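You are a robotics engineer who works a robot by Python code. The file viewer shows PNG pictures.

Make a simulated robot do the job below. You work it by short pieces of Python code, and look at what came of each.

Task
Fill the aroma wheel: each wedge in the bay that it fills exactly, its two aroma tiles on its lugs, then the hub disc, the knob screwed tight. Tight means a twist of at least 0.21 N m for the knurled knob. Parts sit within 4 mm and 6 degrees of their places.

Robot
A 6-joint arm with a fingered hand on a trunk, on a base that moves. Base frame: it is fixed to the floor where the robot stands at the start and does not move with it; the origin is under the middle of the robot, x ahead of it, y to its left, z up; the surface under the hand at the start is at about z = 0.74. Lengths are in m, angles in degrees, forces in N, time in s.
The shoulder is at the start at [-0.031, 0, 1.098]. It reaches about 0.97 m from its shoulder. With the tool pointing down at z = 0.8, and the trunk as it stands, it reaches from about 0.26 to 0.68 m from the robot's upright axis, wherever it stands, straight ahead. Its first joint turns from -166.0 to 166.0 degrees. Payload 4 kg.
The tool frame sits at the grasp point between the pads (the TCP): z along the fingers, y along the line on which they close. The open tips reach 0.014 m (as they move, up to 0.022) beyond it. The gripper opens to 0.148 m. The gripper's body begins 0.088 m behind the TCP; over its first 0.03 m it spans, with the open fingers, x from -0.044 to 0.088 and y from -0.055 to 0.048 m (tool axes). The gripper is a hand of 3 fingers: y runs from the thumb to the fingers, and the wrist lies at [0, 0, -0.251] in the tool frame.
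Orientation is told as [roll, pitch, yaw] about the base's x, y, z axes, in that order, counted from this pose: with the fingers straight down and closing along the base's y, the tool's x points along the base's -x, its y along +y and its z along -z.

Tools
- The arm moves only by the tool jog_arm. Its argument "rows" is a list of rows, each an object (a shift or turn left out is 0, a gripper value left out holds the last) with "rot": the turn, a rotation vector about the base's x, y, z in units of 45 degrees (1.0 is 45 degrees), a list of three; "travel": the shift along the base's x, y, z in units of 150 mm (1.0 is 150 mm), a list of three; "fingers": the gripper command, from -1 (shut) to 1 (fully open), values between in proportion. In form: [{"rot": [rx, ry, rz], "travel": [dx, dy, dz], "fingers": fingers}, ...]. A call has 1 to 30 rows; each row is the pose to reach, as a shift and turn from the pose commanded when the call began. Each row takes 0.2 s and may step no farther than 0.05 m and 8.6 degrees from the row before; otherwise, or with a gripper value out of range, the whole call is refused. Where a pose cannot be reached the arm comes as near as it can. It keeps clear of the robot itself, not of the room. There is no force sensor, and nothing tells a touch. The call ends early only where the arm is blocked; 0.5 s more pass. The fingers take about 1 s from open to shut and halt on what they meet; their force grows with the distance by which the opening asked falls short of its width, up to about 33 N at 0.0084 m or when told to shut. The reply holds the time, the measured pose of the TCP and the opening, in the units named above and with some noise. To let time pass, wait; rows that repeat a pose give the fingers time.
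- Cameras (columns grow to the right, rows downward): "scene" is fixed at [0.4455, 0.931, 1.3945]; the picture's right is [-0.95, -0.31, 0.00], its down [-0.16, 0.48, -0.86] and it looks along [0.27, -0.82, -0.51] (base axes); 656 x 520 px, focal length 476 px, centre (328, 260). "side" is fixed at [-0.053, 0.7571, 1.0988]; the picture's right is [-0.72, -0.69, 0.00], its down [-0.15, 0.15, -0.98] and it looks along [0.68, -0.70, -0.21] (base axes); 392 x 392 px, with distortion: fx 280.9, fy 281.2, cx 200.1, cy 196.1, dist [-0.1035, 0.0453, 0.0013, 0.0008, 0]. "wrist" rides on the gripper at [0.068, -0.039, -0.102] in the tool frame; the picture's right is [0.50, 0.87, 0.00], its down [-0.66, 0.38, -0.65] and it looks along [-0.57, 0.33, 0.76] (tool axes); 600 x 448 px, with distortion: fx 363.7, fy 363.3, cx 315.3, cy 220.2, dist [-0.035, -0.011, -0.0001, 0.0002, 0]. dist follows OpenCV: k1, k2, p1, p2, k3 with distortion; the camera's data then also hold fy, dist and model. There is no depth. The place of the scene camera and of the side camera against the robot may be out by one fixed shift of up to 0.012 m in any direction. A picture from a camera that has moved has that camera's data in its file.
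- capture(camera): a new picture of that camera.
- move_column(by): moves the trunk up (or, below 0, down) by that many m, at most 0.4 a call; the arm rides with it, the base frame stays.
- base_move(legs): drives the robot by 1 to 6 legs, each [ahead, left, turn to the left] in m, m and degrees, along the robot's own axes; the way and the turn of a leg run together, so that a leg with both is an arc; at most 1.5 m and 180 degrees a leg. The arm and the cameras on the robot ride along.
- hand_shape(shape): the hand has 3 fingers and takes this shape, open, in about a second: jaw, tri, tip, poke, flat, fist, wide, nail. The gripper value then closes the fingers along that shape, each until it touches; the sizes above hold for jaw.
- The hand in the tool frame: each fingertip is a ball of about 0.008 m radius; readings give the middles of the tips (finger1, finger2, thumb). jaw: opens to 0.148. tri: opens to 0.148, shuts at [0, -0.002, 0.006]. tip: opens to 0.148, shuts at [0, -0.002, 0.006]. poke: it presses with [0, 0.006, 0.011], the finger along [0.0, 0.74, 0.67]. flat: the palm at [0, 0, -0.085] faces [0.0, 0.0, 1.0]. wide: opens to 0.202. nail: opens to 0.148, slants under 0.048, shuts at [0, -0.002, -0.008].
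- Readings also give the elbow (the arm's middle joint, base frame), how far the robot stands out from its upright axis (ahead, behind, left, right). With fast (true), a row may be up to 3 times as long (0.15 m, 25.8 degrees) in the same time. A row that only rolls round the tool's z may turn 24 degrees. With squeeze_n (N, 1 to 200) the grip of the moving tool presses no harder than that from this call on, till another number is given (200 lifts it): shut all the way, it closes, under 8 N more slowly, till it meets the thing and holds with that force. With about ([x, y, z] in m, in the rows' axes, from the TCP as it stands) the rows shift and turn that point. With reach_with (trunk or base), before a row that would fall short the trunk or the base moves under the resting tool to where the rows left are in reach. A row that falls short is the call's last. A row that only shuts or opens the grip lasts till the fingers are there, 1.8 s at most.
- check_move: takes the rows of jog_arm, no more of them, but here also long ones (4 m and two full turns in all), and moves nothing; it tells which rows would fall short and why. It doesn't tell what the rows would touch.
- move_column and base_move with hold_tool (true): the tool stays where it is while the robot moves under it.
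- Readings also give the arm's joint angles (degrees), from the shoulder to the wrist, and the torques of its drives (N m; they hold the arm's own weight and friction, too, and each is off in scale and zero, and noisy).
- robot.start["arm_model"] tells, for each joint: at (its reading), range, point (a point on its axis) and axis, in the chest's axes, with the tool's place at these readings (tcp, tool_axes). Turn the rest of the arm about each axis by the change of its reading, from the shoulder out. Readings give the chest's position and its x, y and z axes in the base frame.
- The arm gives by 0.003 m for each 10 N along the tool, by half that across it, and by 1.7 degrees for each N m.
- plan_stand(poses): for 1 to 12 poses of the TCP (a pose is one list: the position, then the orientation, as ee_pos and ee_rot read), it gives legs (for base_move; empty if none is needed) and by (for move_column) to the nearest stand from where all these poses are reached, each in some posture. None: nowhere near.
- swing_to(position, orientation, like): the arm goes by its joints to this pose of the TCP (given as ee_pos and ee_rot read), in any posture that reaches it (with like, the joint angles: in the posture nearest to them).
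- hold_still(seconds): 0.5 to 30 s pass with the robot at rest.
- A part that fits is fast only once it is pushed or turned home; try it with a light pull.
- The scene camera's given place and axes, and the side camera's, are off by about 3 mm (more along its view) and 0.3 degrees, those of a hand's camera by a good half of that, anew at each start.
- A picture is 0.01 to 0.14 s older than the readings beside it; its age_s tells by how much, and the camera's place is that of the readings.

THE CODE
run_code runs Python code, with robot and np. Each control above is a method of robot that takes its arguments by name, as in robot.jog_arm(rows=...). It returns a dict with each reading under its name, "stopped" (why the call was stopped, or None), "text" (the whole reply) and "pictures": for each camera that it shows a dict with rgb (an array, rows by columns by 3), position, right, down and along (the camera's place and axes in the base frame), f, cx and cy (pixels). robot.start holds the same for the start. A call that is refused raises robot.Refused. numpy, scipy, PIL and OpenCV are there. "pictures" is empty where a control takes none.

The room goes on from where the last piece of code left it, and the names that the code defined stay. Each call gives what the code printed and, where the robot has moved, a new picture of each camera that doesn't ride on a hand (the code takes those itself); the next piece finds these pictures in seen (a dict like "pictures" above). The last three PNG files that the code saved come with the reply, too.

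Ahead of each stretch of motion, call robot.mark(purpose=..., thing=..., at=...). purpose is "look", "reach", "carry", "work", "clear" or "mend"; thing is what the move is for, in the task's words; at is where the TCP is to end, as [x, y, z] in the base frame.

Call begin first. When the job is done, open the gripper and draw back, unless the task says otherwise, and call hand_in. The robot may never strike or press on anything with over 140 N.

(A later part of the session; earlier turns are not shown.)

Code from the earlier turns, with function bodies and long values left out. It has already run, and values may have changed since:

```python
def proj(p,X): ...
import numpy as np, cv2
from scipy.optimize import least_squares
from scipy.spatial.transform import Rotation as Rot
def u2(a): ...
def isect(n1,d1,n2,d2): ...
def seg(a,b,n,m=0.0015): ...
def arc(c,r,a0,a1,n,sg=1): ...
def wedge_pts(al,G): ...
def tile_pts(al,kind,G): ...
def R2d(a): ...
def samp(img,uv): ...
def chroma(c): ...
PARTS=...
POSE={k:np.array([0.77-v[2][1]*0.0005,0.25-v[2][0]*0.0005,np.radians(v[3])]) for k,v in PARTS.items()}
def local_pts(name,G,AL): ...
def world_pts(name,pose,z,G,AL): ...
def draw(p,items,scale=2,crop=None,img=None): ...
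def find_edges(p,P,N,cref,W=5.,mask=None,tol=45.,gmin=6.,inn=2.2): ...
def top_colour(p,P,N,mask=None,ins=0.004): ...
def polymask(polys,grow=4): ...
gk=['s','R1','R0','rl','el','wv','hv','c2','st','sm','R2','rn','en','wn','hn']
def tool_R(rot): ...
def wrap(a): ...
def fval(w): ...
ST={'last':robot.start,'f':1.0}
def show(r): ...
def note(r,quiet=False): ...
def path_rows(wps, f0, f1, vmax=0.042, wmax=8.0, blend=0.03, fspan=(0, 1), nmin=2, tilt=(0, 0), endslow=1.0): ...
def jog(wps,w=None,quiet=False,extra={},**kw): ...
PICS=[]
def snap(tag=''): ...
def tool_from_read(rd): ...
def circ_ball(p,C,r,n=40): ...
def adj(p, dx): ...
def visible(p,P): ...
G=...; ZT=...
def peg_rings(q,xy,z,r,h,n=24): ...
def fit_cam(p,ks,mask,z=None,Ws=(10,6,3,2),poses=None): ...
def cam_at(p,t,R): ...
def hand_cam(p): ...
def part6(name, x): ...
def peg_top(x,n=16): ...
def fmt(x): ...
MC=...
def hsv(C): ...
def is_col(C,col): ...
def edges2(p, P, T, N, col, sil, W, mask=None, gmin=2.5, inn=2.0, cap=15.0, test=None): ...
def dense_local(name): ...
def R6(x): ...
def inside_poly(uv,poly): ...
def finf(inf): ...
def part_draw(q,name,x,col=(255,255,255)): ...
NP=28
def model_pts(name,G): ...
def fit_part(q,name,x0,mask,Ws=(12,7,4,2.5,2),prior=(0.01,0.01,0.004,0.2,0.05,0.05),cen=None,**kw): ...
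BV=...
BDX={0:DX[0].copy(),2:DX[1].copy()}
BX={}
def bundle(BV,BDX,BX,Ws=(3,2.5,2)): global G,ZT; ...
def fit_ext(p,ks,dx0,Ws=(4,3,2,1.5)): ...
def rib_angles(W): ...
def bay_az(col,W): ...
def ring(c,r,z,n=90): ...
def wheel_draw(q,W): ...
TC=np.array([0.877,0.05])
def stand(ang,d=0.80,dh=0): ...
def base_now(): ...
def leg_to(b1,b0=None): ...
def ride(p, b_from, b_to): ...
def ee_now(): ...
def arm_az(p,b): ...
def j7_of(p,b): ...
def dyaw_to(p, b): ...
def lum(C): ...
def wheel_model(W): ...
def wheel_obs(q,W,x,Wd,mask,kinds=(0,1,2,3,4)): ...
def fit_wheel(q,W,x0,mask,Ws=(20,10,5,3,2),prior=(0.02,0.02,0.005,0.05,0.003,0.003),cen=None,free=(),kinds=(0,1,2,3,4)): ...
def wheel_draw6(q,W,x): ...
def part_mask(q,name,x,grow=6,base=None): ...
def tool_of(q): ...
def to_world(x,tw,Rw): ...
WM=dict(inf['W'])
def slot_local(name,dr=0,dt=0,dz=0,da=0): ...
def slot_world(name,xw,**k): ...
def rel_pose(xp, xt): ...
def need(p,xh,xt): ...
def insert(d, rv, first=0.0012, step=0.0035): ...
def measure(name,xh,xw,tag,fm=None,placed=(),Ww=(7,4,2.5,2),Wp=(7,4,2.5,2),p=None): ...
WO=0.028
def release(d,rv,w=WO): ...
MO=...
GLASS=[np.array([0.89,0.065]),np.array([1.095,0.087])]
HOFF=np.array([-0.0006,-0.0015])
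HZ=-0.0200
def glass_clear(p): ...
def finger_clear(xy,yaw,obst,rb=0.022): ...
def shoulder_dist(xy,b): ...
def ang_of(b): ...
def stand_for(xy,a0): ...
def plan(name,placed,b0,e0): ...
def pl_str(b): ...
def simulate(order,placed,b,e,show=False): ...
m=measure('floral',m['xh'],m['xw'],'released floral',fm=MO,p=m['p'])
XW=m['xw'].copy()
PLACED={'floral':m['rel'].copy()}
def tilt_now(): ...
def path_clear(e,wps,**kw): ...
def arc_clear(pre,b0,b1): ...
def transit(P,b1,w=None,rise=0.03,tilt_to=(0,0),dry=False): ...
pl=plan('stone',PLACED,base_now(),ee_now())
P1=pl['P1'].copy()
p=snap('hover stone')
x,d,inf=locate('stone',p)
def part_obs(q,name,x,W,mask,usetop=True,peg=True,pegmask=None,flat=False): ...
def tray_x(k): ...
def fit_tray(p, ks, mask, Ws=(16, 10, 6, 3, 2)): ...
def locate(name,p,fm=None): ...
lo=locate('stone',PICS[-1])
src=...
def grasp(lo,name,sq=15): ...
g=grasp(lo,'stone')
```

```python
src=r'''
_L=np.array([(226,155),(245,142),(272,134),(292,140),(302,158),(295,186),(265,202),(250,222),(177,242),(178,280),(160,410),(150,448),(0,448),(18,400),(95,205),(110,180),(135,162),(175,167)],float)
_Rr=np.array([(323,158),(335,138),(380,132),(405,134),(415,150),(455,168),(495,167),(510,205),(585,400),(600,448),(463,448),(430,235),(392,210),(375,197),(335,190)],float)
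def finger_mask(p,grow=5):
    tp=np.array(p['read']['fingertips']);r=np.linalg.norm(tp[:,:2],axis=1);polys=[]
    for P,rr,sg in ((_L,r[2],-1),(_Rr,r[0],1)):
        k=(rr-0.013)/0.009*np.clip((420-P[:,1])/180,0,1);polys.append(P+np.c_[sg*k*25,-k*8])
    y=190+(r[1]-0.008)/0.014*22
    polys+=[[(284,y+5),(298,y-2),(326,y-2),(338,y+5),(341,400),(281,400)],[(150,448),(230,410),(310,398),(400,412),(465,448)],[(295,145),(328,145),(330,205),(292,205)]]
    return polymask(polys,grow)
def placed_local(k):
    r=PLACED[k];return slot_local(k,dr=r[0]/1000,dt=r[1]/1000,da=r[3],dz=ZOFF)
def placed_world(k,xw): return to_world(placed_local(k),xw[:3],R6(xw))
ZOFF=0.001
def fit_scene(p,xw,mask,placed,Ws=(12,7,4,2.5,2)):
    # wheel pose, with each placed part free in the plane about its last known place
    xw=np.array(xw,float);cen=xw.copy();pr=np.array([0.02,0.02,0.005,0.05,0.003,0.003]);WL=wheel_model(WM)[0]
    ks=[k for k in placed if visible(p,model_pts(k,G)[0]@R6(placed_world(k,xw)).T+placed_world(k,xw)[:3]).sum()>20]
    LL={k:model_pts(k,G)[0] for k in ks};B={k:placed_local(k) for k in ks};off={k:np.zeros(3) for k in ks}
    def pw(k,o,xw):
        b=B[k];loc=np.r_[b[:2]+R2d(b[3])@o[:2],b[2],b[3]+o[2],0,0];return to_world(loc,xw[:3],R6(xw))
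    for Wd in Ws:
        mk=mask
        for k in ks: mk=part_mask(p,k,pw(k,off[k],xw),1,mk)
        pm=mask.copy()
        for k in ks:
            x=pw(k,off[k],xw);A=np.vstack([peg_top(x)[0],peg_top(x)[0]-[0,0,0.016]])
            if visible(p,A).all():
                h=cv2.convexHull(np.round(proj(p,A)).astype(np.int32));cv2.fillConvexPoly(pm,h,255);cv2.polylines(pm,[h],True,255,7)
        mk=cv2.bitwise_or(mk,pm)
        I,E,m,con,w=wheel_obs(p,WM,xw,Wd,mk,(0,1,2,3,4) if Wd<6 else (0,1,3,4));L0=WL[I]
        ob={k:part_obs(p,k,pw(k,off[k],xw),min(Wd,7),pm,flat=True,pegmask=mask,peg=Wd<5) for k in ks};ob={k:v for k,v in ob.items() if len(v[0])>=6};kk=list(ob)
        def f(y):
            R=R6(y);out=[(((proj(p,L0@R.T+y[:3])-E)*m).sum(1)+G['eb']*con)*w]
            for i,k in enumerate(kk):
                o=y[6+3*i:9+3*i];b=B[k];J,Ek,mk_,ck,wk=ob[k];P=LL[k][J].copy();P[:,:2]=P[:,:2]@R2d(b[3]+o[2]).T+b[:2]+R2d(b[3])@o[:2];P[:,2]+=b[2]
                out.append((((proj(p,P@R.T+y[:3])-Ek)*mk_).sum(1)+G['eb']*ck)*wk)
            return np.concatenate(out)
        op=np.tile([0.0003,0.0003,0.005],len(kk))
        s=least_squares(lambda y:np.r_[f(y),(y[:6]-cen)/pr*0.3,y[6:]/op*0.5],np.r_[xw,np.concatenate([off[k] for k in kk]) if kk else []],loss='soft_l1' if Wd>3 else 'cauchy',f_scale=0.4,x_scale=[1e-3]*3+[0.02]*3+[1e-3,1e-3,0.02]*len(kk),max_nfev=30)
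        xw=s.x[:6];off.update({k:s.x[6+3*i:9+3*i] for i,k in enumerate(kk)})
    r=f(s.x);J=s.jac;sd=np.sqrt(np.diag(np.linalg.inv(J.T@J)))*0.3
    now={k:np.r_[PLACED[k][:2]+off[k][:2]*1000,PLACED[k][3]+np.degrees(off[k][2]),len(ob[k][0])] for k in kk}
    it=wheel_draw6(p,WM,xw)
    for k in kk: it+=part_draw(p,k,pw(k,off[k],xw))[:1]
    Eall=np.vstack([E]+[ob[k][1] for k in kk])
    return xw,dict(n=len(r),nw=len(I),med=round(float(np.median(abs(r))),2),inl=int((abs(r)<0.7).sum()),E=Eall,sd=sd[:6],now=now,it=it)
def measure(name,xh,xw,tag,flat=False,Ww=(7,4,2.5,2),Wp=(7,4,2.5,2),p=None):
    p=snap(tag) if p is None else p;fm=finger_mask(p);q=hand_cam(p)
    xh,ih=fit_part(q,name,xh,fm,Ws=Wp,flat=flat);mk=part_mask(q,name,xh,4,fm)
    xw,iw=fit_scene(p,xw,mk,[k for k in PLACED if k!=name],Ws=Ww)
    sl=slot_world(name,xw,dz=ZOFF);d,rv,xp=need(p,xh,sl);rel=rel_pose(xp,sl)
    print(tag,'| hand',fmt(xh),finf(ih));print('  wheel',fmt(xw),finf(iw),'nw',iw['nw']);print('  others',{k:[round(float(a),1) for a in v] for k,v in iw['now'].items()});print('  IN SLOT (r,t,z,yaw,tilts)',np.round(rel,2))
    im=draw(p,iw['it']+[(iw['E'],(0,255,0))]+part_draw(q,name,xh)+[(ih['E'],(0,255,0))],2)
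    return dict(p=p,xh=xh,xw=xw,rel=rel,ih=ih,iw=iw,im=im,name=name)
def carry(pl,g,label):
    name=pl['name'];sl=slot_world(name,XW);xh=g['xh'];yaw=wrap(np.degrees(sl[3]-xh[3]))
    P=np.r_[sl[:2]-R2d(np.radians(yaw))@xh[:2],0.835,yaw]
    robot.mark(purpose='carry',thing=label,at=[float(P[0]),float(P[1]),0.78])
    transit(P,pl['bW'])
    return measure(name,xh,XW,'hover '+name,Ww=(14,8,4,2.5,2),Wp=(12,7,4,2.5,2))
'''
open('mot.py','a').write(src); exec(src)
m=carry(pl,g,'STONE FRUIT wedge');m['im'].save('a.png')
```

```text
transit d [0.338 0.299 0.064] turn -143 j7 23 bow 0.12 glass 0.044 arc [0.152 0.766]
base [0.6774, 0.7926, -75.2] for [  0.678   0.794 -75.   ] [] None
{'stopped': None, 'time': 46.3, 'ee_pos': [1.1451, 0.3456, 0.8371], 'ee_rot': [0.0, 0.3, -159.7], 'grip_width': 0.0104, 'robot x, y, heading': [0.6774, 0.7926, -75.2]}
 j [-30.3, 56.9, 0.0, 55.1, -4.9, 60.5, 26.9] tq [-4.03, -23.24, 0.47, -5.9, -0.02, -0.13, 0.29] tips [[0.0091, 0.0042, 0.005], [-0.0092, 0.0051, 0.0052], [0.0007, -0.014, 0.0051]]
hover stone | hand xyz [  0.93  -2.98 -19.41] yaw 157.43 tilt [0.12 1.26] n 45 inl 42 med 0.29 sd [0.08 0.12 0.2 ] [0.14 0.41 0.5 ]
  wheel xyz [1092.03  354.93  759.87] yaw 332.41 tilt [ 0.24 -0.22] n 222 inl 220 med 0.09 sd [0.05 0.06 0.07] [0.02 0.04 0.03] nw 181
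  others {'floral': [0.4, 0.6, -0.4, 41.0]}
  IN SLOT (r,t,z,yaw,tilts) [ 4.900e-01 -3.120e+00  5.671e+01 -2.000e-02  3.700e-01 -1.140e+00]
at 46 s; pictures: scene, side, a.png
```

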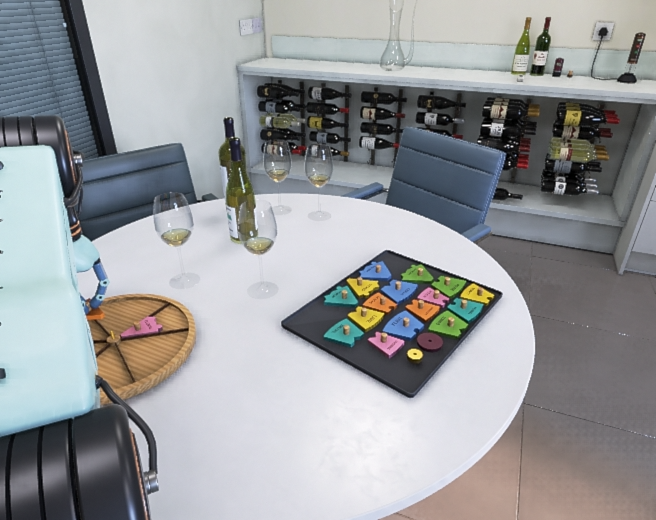

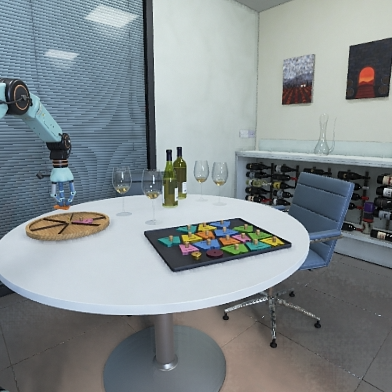

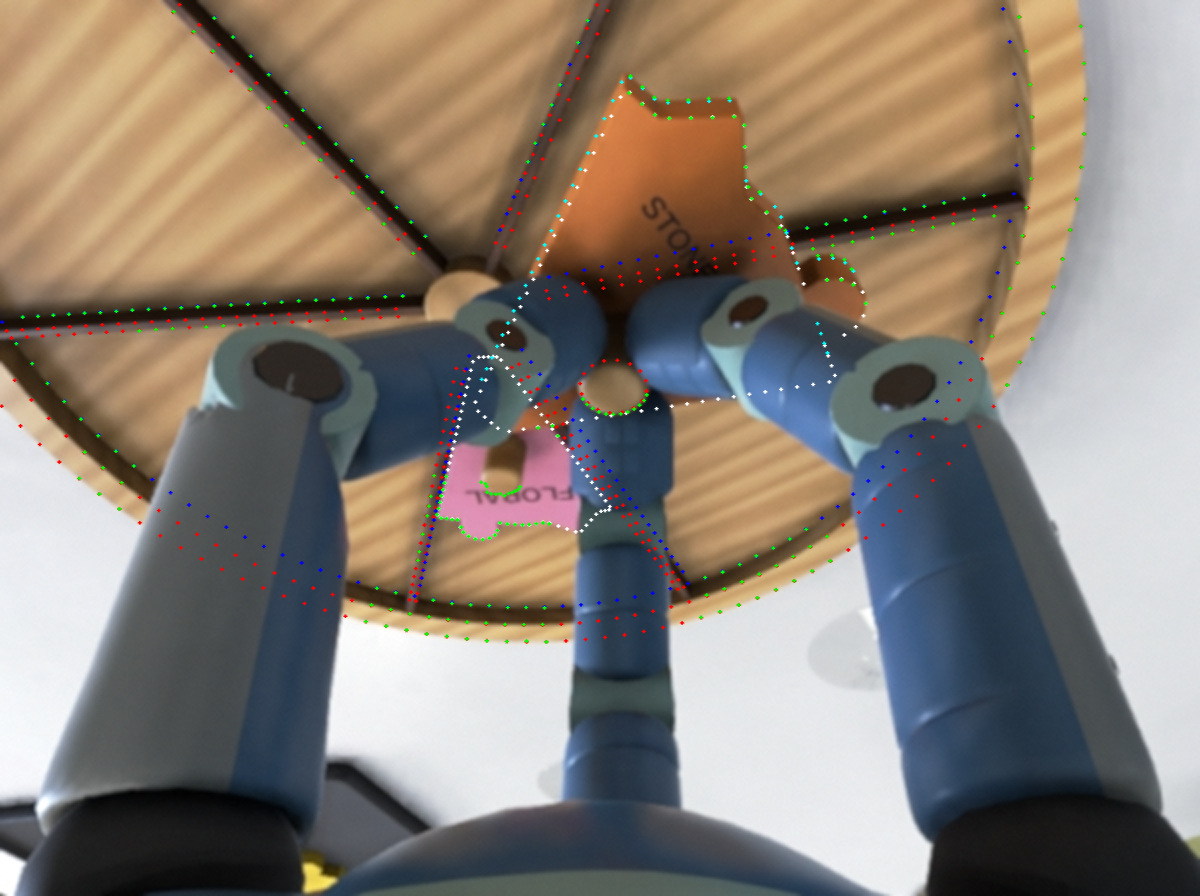

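```python
np.set_printoptions(suppress=True,linewidth=160)
src=r'''
def shrink(xh,k=0.8):
    x=np.array(xh);x[4:]*=k;return x
def near(m,dz=0.0118,dr=0.0,dt=0.0):
    name=m['name'];d,rv,xp=need(m['p'],shrink(m['xh']),slot_world(name,m['xw'],dz=ZOFF+dz,dr=dr,dt=dt));print('near',np.round(d*1000,1),np.round(rv,2))
    r=jog([[d[0]*0.9,d[1]*0.9,d[2]*0.55,rv[2]*0.9],[*d,rv[2]]],tilt=rv[:2],vmax=0.022,endslow=1.4)
    return measure(name,m['xh'],m['xw'],'near '+name)
def put(m,dr=0.0,dt=0.0,dz=0.0004,usetilt=0.5):
    name=m['name'];xt=slot_world(name,m['xw'],dz=ZOFF+dz,dr=dr,dt=dt)
    d,rv,xp=need(m['p'],m['xh'],xt);rv=np.r_[rv[:2]*usetilt*(np.linalg.norm(rv[:2])>0.8),rv[2]*(abs(rv[2])>0.15)]
    tw,Rw=tool_of(m['p']);d=xt[:3]+Rot.from_rotvec(rv,degrees=True).apply(tw-xp[:3])-tw;print('put',np.round(d*1000,2),np.round(rv,2))
    r=note(robot.jog_arm(rows=insert(d,rv)))
    return measure(name,m['xh'],m['xw'],'in '+name,flat=True)
def let_go(m,dr=0.0,dt=0.0,nudge=True):
    name=m['name'];xt=slot_world(name,m['xw'],dz=ZOFF+0.0002,dr=dr,dt=dt)
    d,rv,xp=need(m['p'],m['xh'],xt);d=xt[:3]-xp[:3];rv=np.array([0,0,rv[2]*0.7*(abs(rv[2])>0.4)]);d[2]=min(d[2],0);print('let go',np.round(d*1000,2),np.round(rv,2))
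    tw,Rw=tool_of(m['p']);robot.mark(purpose='clear',thing=LABEL(name),at=[float(a) for a in tw+d])
    row={'travel':list(np.array(d)/0.15),'rot':list(rv/45),'fingers':-1.0} if nudge else {'fingers':-1.0}
    rows=([row,dict(row)] if nudge else [])+[dict(row,fingers=fval(WO)),dict(row,fingers=fval(WO))]
    r=note(robot.jog_arm(rows=rows));ST['f']=fval(WO)
    m=measure(name,m['xh'],m['xw'],'released '+name,flat=True);PLACED[name]=m['rel'].copy();return m
def LABEL(k): return ('STONE FRUIT' if k=='stone' else k.upper())+(' wedge' if PARTS[k][1]=='w' else ' tile')
'''
open('mot.py','a').write(src); exec(src)
PLACED['floral'][:2]=[0.4,0.1]
m=near(m);m['im'].save('a.png')
```

```text
near [  0.1   3.4 -44.9] [-0.26  0.91  0.03]
{'stopped': None, 'time': 47.2, 'ee_pos': [1.1463, 0.3495, 0.7911], 'ee_rot': [-0.3, -1.0, -159.7], 'grip_width': 0.0104, 'robot x, y, heading': [0.6778, 0.7927, -75.2]}
 j [-30.7, 61.3, 0.0, 53.9, -6.1, 57.9, 28.1] tq [-4.34, -23.62, 0.25, -5.76, -0.2, -0.07, 0.34] tips [[0.0091, 0.0042, 0.005], [-0.0092, 0.0051, 0.0052], [0.0007, -0.014, 0.0051]]
near stone | hand xyz [  1.04  -3.06 -19.44] yaw 157.60 tilt [0.04 0.94] n 55 inl 51 med 0.18 sd [0.07 0.09 0.16] [0.13 0.29 0.26]
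  wheel xyz [1092.71  354.12  757.93] yaw 332.26 tilt [ 0.09 -0.28] n 239 inl 236 med 0.09 sd [0.05 0.06 0.05] [0.03 0.03 0.02] nw 171
  others {'floral': [0.3, 0.5, -0.3, 68.0]}
  IN SLOT (r,t,z,yaw,tilts) [ 0.98  0.57 12.08  0.16  0.08  0.23]
at 47 s; pictures: scene, side, a.png
```

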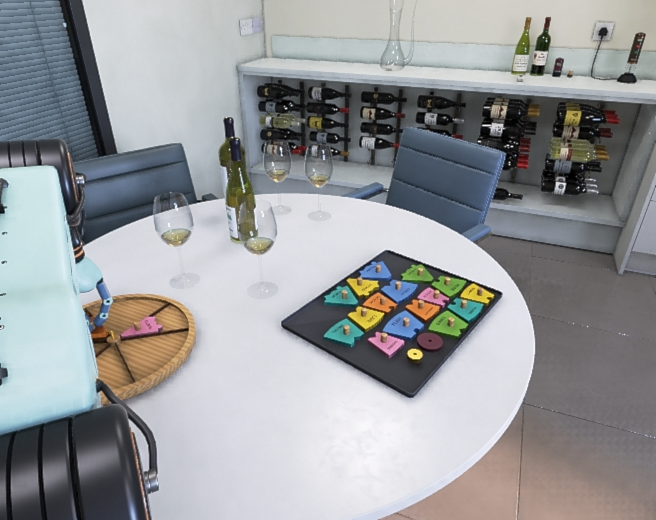

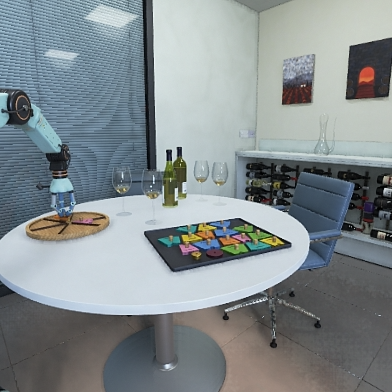

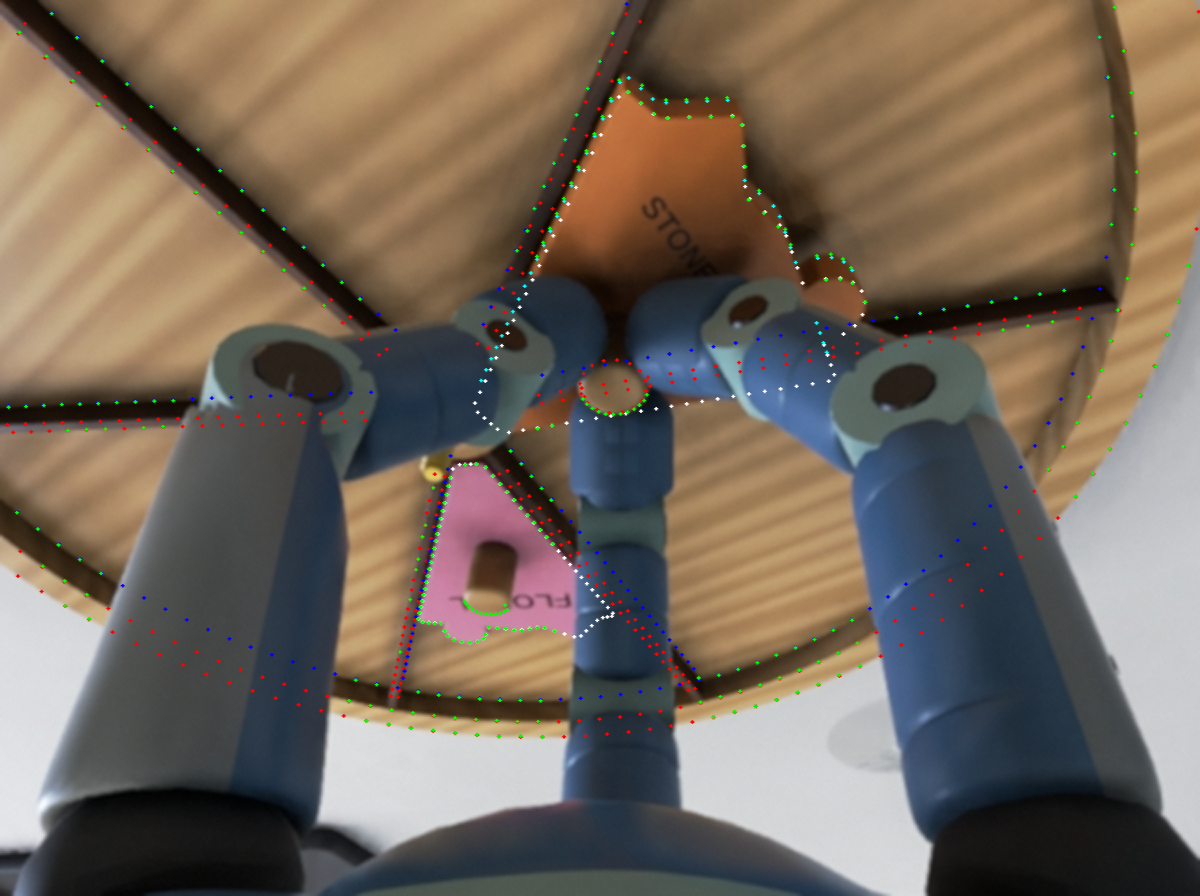

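```python
m=put(m,dr=0.0001);m['im'].save('a.png')
```

```text
put [ -0.85  -0.52 -11.69] [-0.   -0.   -0.16]
{'stopped': None, 'time': 48.6, 'ee_pos': [1.1457, 0.3489, 0.7802], 'ee_rot': [-0.2, -0.9, -159.7], 'grip_width': 0.0104, 'robot x, y, heading': [0.6778, 0.7927, -75.2]}
 j [-30.4, 62.4, 0.0, 53.7, -6.1, 57.0, 27.9] tq [-2.86, -24.04, 0.13, -5.95, -0.36, -0.17, 0.3] tips [[0.0091, 0.0042, 0.005], [-0.0092, 0.0051, 0.0052], [0.0007, -0.014, 0.0051]]
in stone | hand xyz [  0.97  -3.26 -19.48] yaw 157.32 tilt [-0.38  1.14] n 44 inl 44 med 0.10 sd [0.07 0.09 0.15] [0.12 0.37 0.22]
  wheel xyz [1093.16  353.5   760.62] yaw 332.27 tilt [ 0.2  -0.15] n 222 inl 218 med 0.10 sd [0.05 0.06 0.05] [0.03 0.03 0.02] nw 152
  others {'floral': [0.3, 0.6, -0.3, 70.0]}
  IN SLOT (r,t,z,yaw,tilts) [-0.79 -0.24  0.   -0.15  0.51  0.16]
at 49 s; pictures: scene, side, a.png
```

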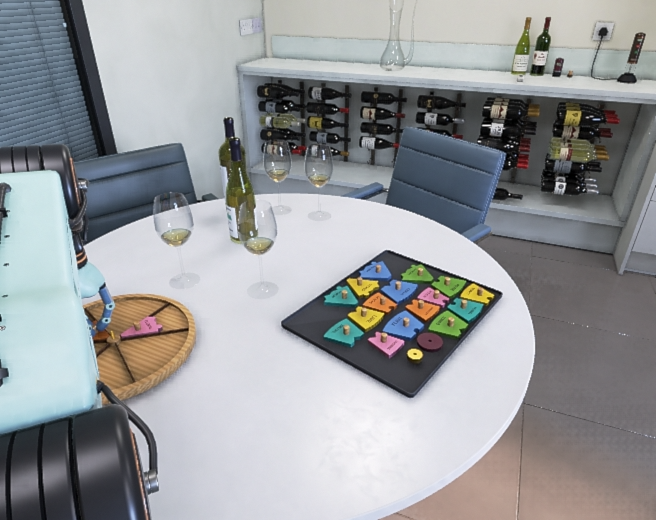

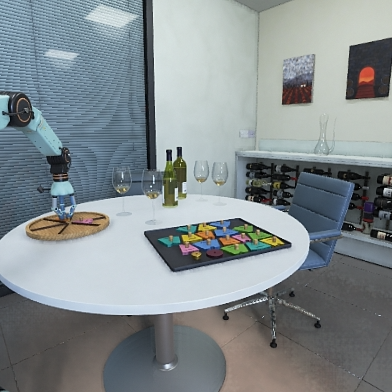

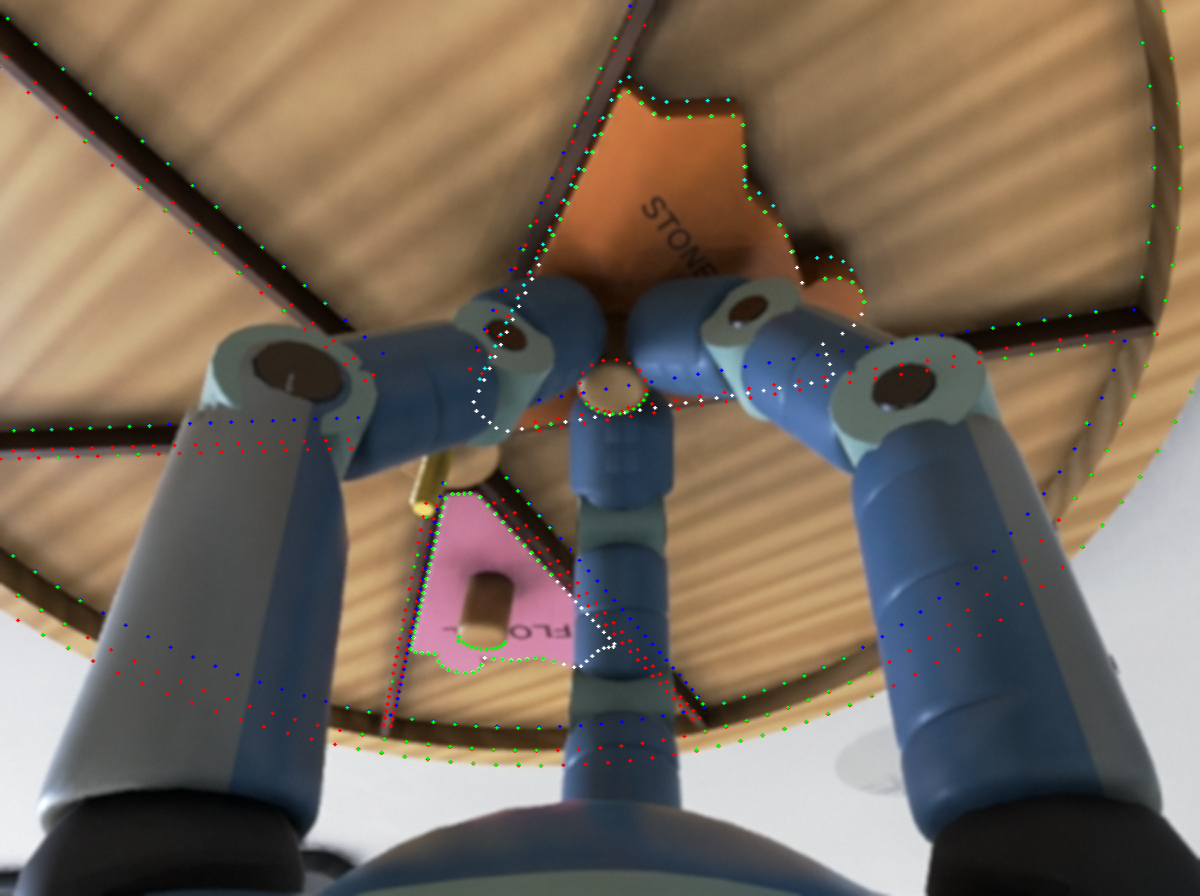

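```python
m=let_go(m,nudge=False);m['im'].save('a.png');XW=np.r_[1.093,0.353,0.7595,np.radians(332.25),0,0]
```

```text
let go [0.8  0.21 0.  ] [0. 0. 0.]
{'stopped': None, 'time': 49.7, 'ee_pos': [1.1456, 0.3485, 0.7803], 'ee_rot': [-0.2, -1.0, -159.7], 'grip_width': 0.0292, 'robot x, y, heading': [0.6778, 0.7927, -75.2]}
 j [-30.4, 62.4, 0.0, 53.7, -6.2, 57.0, 27.9] tq [-3.88, -23.72, 0.41, -5.87, -0.08, 0.0, 0.34] tips [[0.0194, 0.0108, 0.0064], [-0.0192, 0.0113, 0.0053], [-0.0001, -0.0218, 0.006]]
released stone | hand xyz [  0.62  -3.68 -19.85] yaw 157.51 tilt [-0.06  1.36] n 47 inl 47 med 0.06 sd [0.08 0.06 0.14] [0.11 0.2  0.17]
  wheel xyz [1093.24  353.59  760.57] yaw 332.29 tilt [ 0.2  -0.13] n 200 inl 196 med 0.09 sd [0.05 0.07 0.05] [0.03 0.03 0.03] nw 131
  others {'floral': [0.4, 0.6, -0.3, 69.0]}
  IN SLOT (r,t,z,yaw,tilts) [-0.8  -0.31 -0.18  0.03  0.26 -0.2 ]
at 50 s; pictures: scene, side, a.png
```

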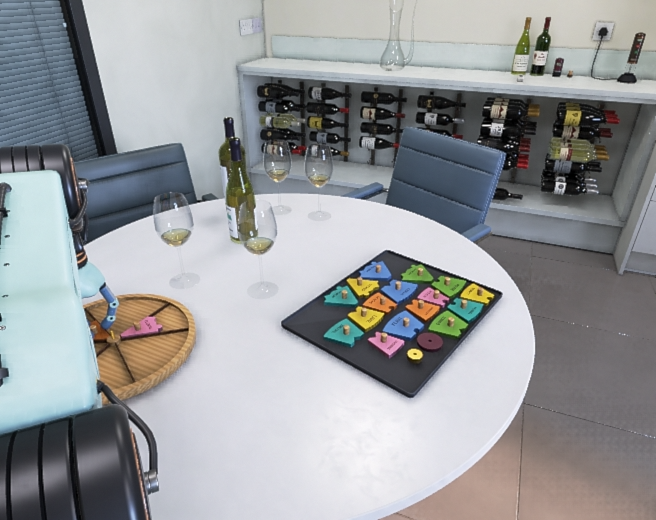

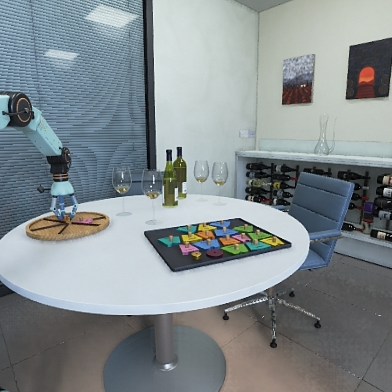

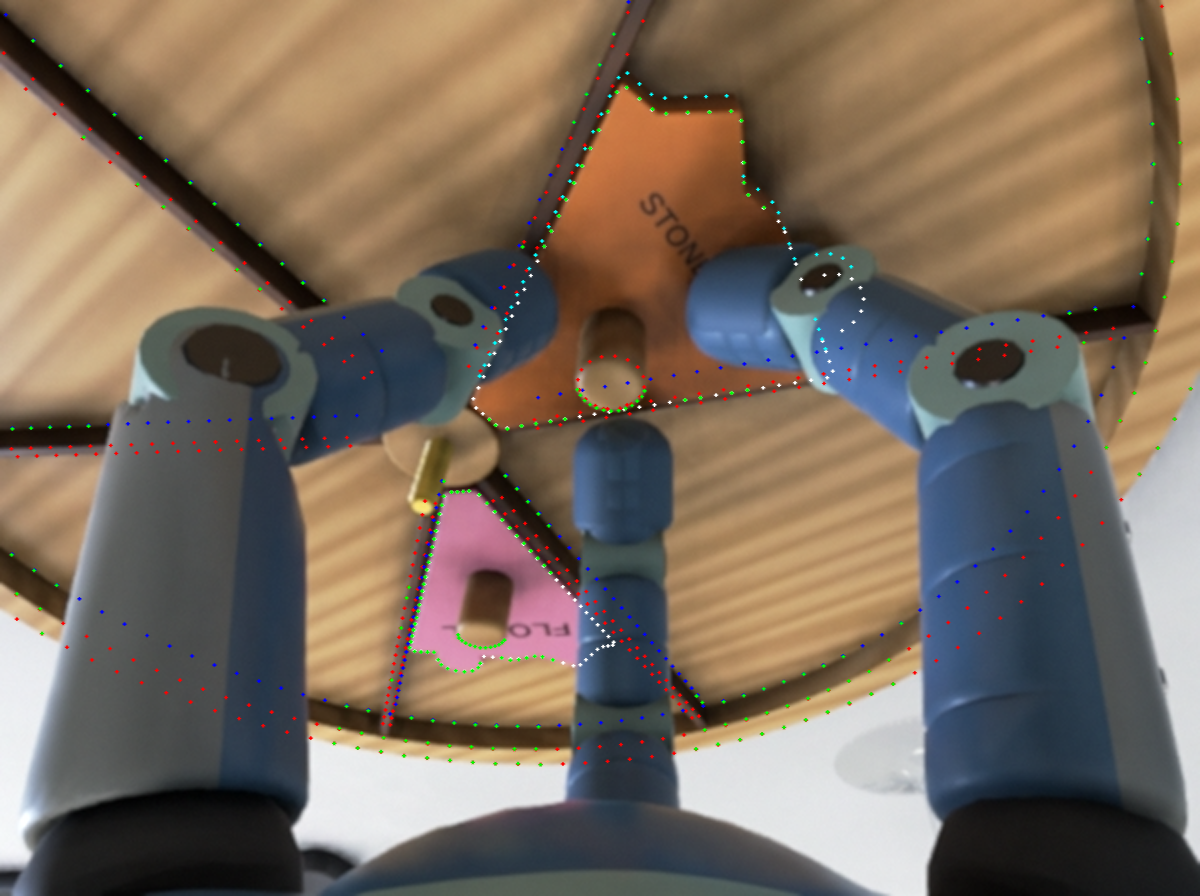

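```python
src=r'''
def put(m,dr=0.0,dt=0.0,dz=0.0004,usetilt=0.5,gain=0.65):
    name=m['name'];xt=slot_world(name,m['xw'],dz=ZOFF+dz,dr=dr,dt=dt)
    d,rv,xp=need(m['p'],m['xh'],xt);rv=np.r_[rv[:2]*usetilt*(np.linalg.norm(rv[:2])>0.8),0.7*rv[2]*(abs(rv[2])>0.15)]
    tw,Rw=tool_of(m['p']);e=xt[:3]-xp[:3];e[:2]*=gain;d=xp[:3]+e+Rot.from_rotvec(rv,degrees=True).apply(tw-xp[:3])-tw;print('put',np.round(d*1000,2),np.round(rv,2))
    r=note(robot.jog_arm(rows=insert(d,rv)))
    return measure(name,m['xh'],m['xw'],'in '+name,flat=True)
def pick(name):
    global pl,lo,g
    pl=plan(name,PLACED,base_now(),ee_now());print(pl_str(pl));P1=pl['P1'].copy();P1[2]=0.83
    robot.mark(purpose='reach',thing=LABEL(name),at=[*map(float,POSE[name][:2]),0.771])
    transit(P1,pl['bT'])
    lo=locate(name,snap('hover '+name));lo['im'].save('a.png');i=lo['inf']
    assert i['inl']>=25 and i['med']<0.25 and np.linalg.norm(lo['d'][:2])<0.025 and abs(lo['d'][2]+0.0585)<0.004,'locate'
    g=grasp(lo,name);g['im'].save('a.png');check_grip(g)
def check_grip(g):
    r=np.linalg.norm(np.array(ST['last']['fingertips'])[:,:2],axis=1)
    assert r.max()<0.017 and 0.005<ST['last']['grip_width']<0.014 and g['inf']['inl']>=25 and abs(g['xh'][2]-HZ)<0.002,'grip'
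def ok_meas(m):
    return m['ih']['inl']>=25 and m['ih']['inl']>0.7*m['ih']['n'] and m['iw']['inl']>0.85*m['iw']['n'] and m['iw']['n']>80
def bring(name,**k):
    global m
    m=carry(pl,g,LABEL(name));m['im'].save('b.png')
    assert ok_meas(m) and np.linalg.norm(m['rel'][4:])<6 and np.linalg.norm(m['rel'][:2])<25,'hover'
    m=near(m,**k);m['im'].save('b.png')
'''
open('mot.py','a').write(src); exec(src)
PLACED['floral'][:2]=[0.4,0.5]
pick('citrus');bring('citrus')
```

```text
citrus   T 149 W 118 yaw -117->-161 j7 -15->40 turns 2 12 fingers 27.2 glass 124
transit d [-0.466 -0.197  0.05 ] turn -2 j7 -14 bow 0.03 glass 0.064 arc [0.114 0.769]
base [0.2267, 0.4587, -30.9] for [  0.217   0.447 -31.   ] [] None
{'stopped': None, 'time': 58.3, 'ee_pos': [0.6768, -0.0028, 0.8293], 'ee_rot': [0.0, 0.3, -116.9], 'grip_width': 0.0292, 'robot x, y, heading': [0.2267, 0.4587, -30.9]}
 j [14.2, 56.1, 0.0, 56.2, 2.8, 59.2, -19.6] tq [-1.09, -23.08, 0.16, -5.89, -0.01, 0.02, 0.26] tips [[0.0194, 0.0108, 0.0064], [-0.0192, 0.0113, 0.0053], [-0.0001, -0.0218, 0.006]]
camera off [ 1.4 -1.2  0.5 -5.6  0.1  1.3] med 0.15 n 280
found citrus xyz [665.16 -12.24 751.46] yaw 158.42 tilt [0.01 0.01] n 59 inl 59 med 0.07 sd [0.05 0.08 0.17] [0.08 0.06 0.06] | off [-0.2  0.1  0.1] | move [-10.9 -10.1 -57.5]
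{'stopped': None, 'time': 60.9, 'ee_pos': [0.6664, -0.0124, 0.7726], 'ee_rot': [0.2, 0.0, -116.9], 'grip_width': 0.0109, 'robot x, y, heading': [0.2267, 0.4589, -30.9]}
 j [15.2, 61.6, 0.0, 54.7, 2.9, 55.0, -20.8] tq [-0.77, -23.67, 0.27, -6.01, -0.04, 0.01, 0.29] tips [[0.0102, 0.0062, 0.0054], [-0.0091, 0.0055, 0.0047], [0.0003, -0.0118, 0.0049]]
held xyz [ -0.68  -1.98 -20.8 ] yaw -82.36 tilt [ 0.9  -0.39] n 47 inl 42 med 0.12 sd [0.11 0.06 0.17] [0.14 0.27 0.31]
transit d [0.206 0.473 0.062] turn -14 j7 38 bow 0.00 glass 0.061 arc [0.196 0.768]
base [0.5195, 0.7283, -62.0] for [  0.521   0.733 -62.5  ] [] None
{'stopped': None, 'time': 68.7, 'ee_pos': [1.0754, 0.4032, 0.8343], 'ee_rot': [-0.2, -0.2, -162.2], 'grip_width': 0.0109, 'robot x, y, heading': [0.5195, 0.7283, -62.0]}
 j [-30.2, 56.5, 0.0, 56.4, -5.2, 59.7, 42.8] tq [-3.58, -23.23, 0.15, -5.97, -0.12, 0.02, 0.33] tips [[0.0102, 0.0062, 0.0054], [-0.0092, 0.0055, 0.0047], [0.0003, -0.0118, 0.0049]]
hover citrus | hand xyz [ -0.81  -1.61 -20.8 ] yaw -82.51 tilt [2.12 0.89] n 58 inl 44 med 0.34 sd [0.14 0.08 0.22] [0.21 0.32 0.3 ]
  wheel xyz [1092.85  355.43  759.26] yaw 332.15 tilt [ 0.28 -0.07] n 270 inl 267 med 0.07 sd [0.06 0.06 0.07] [0.04 0.03 0.03] nw 152
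  others {'floral': [0.4, 0.7, -0.4, 49.0], 'stone': [-0.8, -0.1, 0.0, 69.0]}
  IN SLOT (r,t,z,yaw,tilts) [ 3.53 -3.98 53.08  0.56 -0.3   2.16]
near [ -1.8  -5.2 -41.4] [ 1.49  0.87 -0.55]
{'stopped': None, 'time': 69.6, 'ee_pos': [1.0731, 0.3965, 0.7913], 'ee_rot': [-1.6, -0.3, -162.7], 'grip_width': 0.0108, 'robot x, y, heading': [0.5197, 0.7284, -62.0]}
 j [-29.1, 61.8, 0.0, 52.6, -4.1, 59.5, 41.6] tq [-3.48, -24.13, 0.51, -5.83, -0.07, -0.09, 0.3] tips [[0.0104, 0.0048, 0.0048], [-0.0092, 0.0055, 0.0047], [0.0003, -0.0118, 0.0049]]
near citrus | hand xyz [ -0.75  -1.89 -20.72] yaw -83.02 tilt [0.97 0.74] n 49 inl 41 med 0.23 sd [0.12 0.07 0.18] [0.2  0.33 0.34]
  wheel xyz [1093.15  353.01  760.  ] yaw 332.08 tilt [ 0.17 -0.04] n 209 inl 207 med 0.06 sd [0.06 0.06 0.06] [0.04 0.03 0.03] nw 125
  others {'floral': [0.3, 0.5, -0.1, 50.0], 'stone': [-0.9, -0.1, 0.1, 34.0]}
  IN SLOT (r,t,z,yaw,tilts) [ 0.73  0.1  11.69 -0.25 -0.36 -0.49]
at 70 s; pictures: scene, side, a.png, b.png
```

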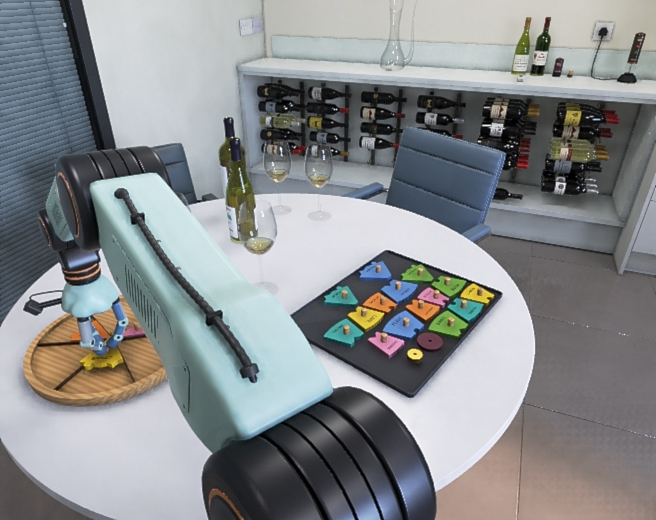

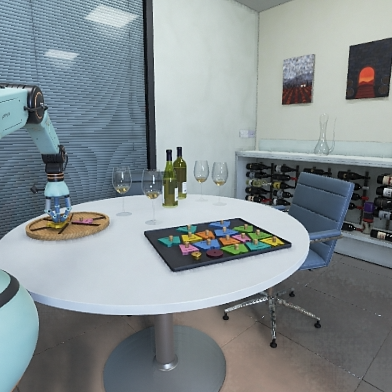

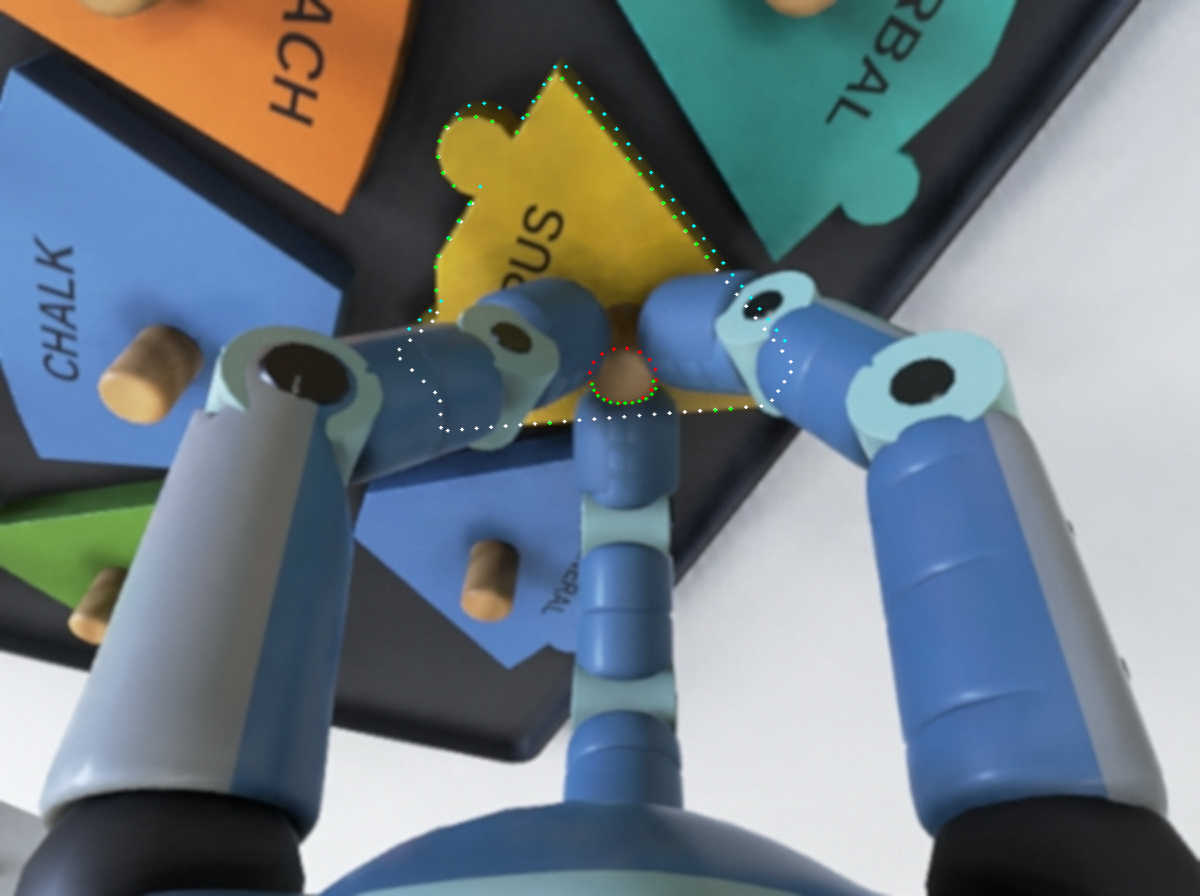

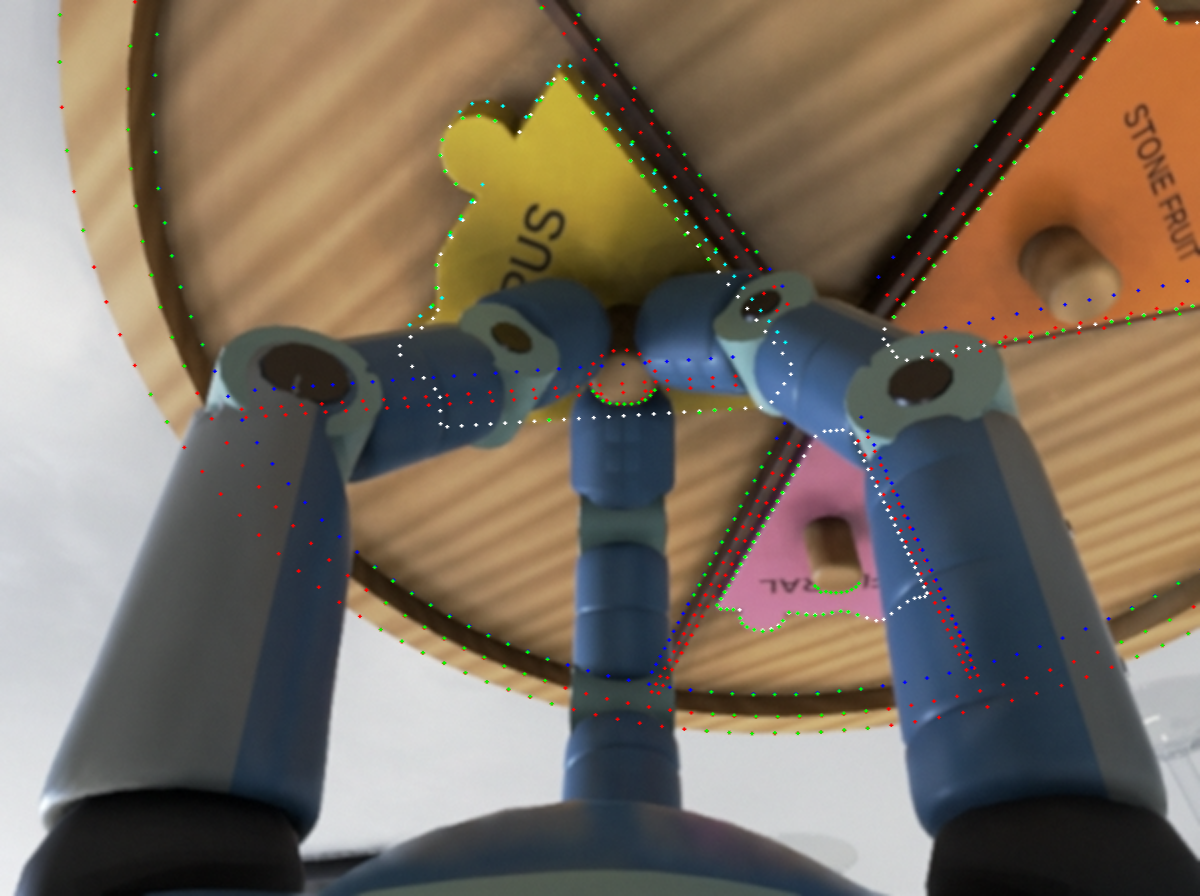

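```python
src=r'''
def seat(name,dr=0.0,dt=0.0,**k):
    global m
    assert m['name']==name
    m=put(m,dr=dr,dt=dt,**k);m['im'].save('a.png');rel=m['rel']
    assert ok_meas(m) and rel[2]<1.3 and np.linalg.norm(rel[4:])<2.2 and np.linalg.norm(rel[:2])<2,'not seated'
    w=PARTS[name][1]=='w'
    m=let_go(m,dr=-0.0002,nudge=bool(w and rel[0]>0.55));m['im'].save('a.png');rel=m['rel']
    assert abs(rel[2])<0.9 and np.linalg.norm(rel[4:])<1.3,'check seat'
'''
open('mot.py','a').write(src); exec(src)
seat('citrus',dr=-0.0001)
```

```text
put [  0.3   -0.44 -11.3 ] [-0.    0.    0.18]
{'stopped': None, 'time': 71.0, 'ee_pos': [1.0736, 0.3975, 0.7812], 'ee_rot': [-1.7, -0.4, -162.6], 'grip_width': 0.0108, 'robot x, y, heading': [0.5197, 0.7284, -62.0]}
 j [-29.1, 63.0, 0.0, 51.9, -4.1, 58.9, 41.6] tq [-4.02, -23.47, 0.11, -5.87, -0.07, -0.18, 0.3] tips [[0.0104, 0.0048, 0.0048], [-0.0092, 0.0055, 0.0047], [0.0003, -0.0118, 0.0049]]
in citrus | hand xyz [ -0.59  -1.97 -20.77] yaw -82.90 tilt [ 0.76 -0.11] n 44 inl 41 med 0.12 sd [0.12 0.05 0.16] [0.15 0.25 0.34]
  wheel xyz [1092.18  353.15  759.8 ] yaw 332.24 tilt [ 0.11 -0.02] n 200 inl 198 med 0.07 sd [0.06 0.06 0.06] [0.04 0.03 0.03] nw 121
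  others {'floral': [0.3, 0.5, -0.1, 51.0], 'stone': [-0.8, -0.1, 0.1, 28.0]}
  IN SLOT (r,t,z,yaw,tilts) [ 0.31 -0.43  0.98 -0.13  0.5  -0.87]
let go [-0.17 -0.64 -0.78] [0. 0. 0.]
{'stopped': None, 'time': 72.1, 'ee_pos': [1.0737, 0.3974, 0.7816], 'ee_rot': [-1.6, -0.2, -162.6], 'grip_width': 0.0295, 'robot x, y, heading': [0.5197, 0.7284, -62.0]}
 j [-29.1, 63.0, 0.0, 51.9, -4.1, 58.9, 41.6] tq [-3.67, -23.56, 0.04, -5.93, -0.06, 0.04, 0.29] tips [[0.0195, 0.0109, 0.0052], [-0.0189, 0.0105, 0.0058], [0.0004, -0.0224, 0.0059]]
released citrus | hand xyz [ -0.51  -2.18 -21.6 ] yaw -82.62 tilt [1.55 0.66] n 48 inl 44 med 0.10 sd [0.09 0.07 0.15] [0.15 0.23 0.19]
  wheel xyz [1091.93  352.9   760.48] yaw 332.26 tilt [ 0.11 -0.05] n 214 inl 212 med 0.09 sd [0.06 0.06 0.06] [0.04 0.03 0.03] nw 120
  others {'floral': [0.3, 0.5, -0.1, 72.0], 'stone': [-0.9, -0.1, 0.1, 22.0]}
  IN SLOT (r,t,z,yaw,tilts) [ 0.49 -0.76 -0.24  0.12 -0.18  0.04]
at 72 s; pictures: scene, side, a.png
```

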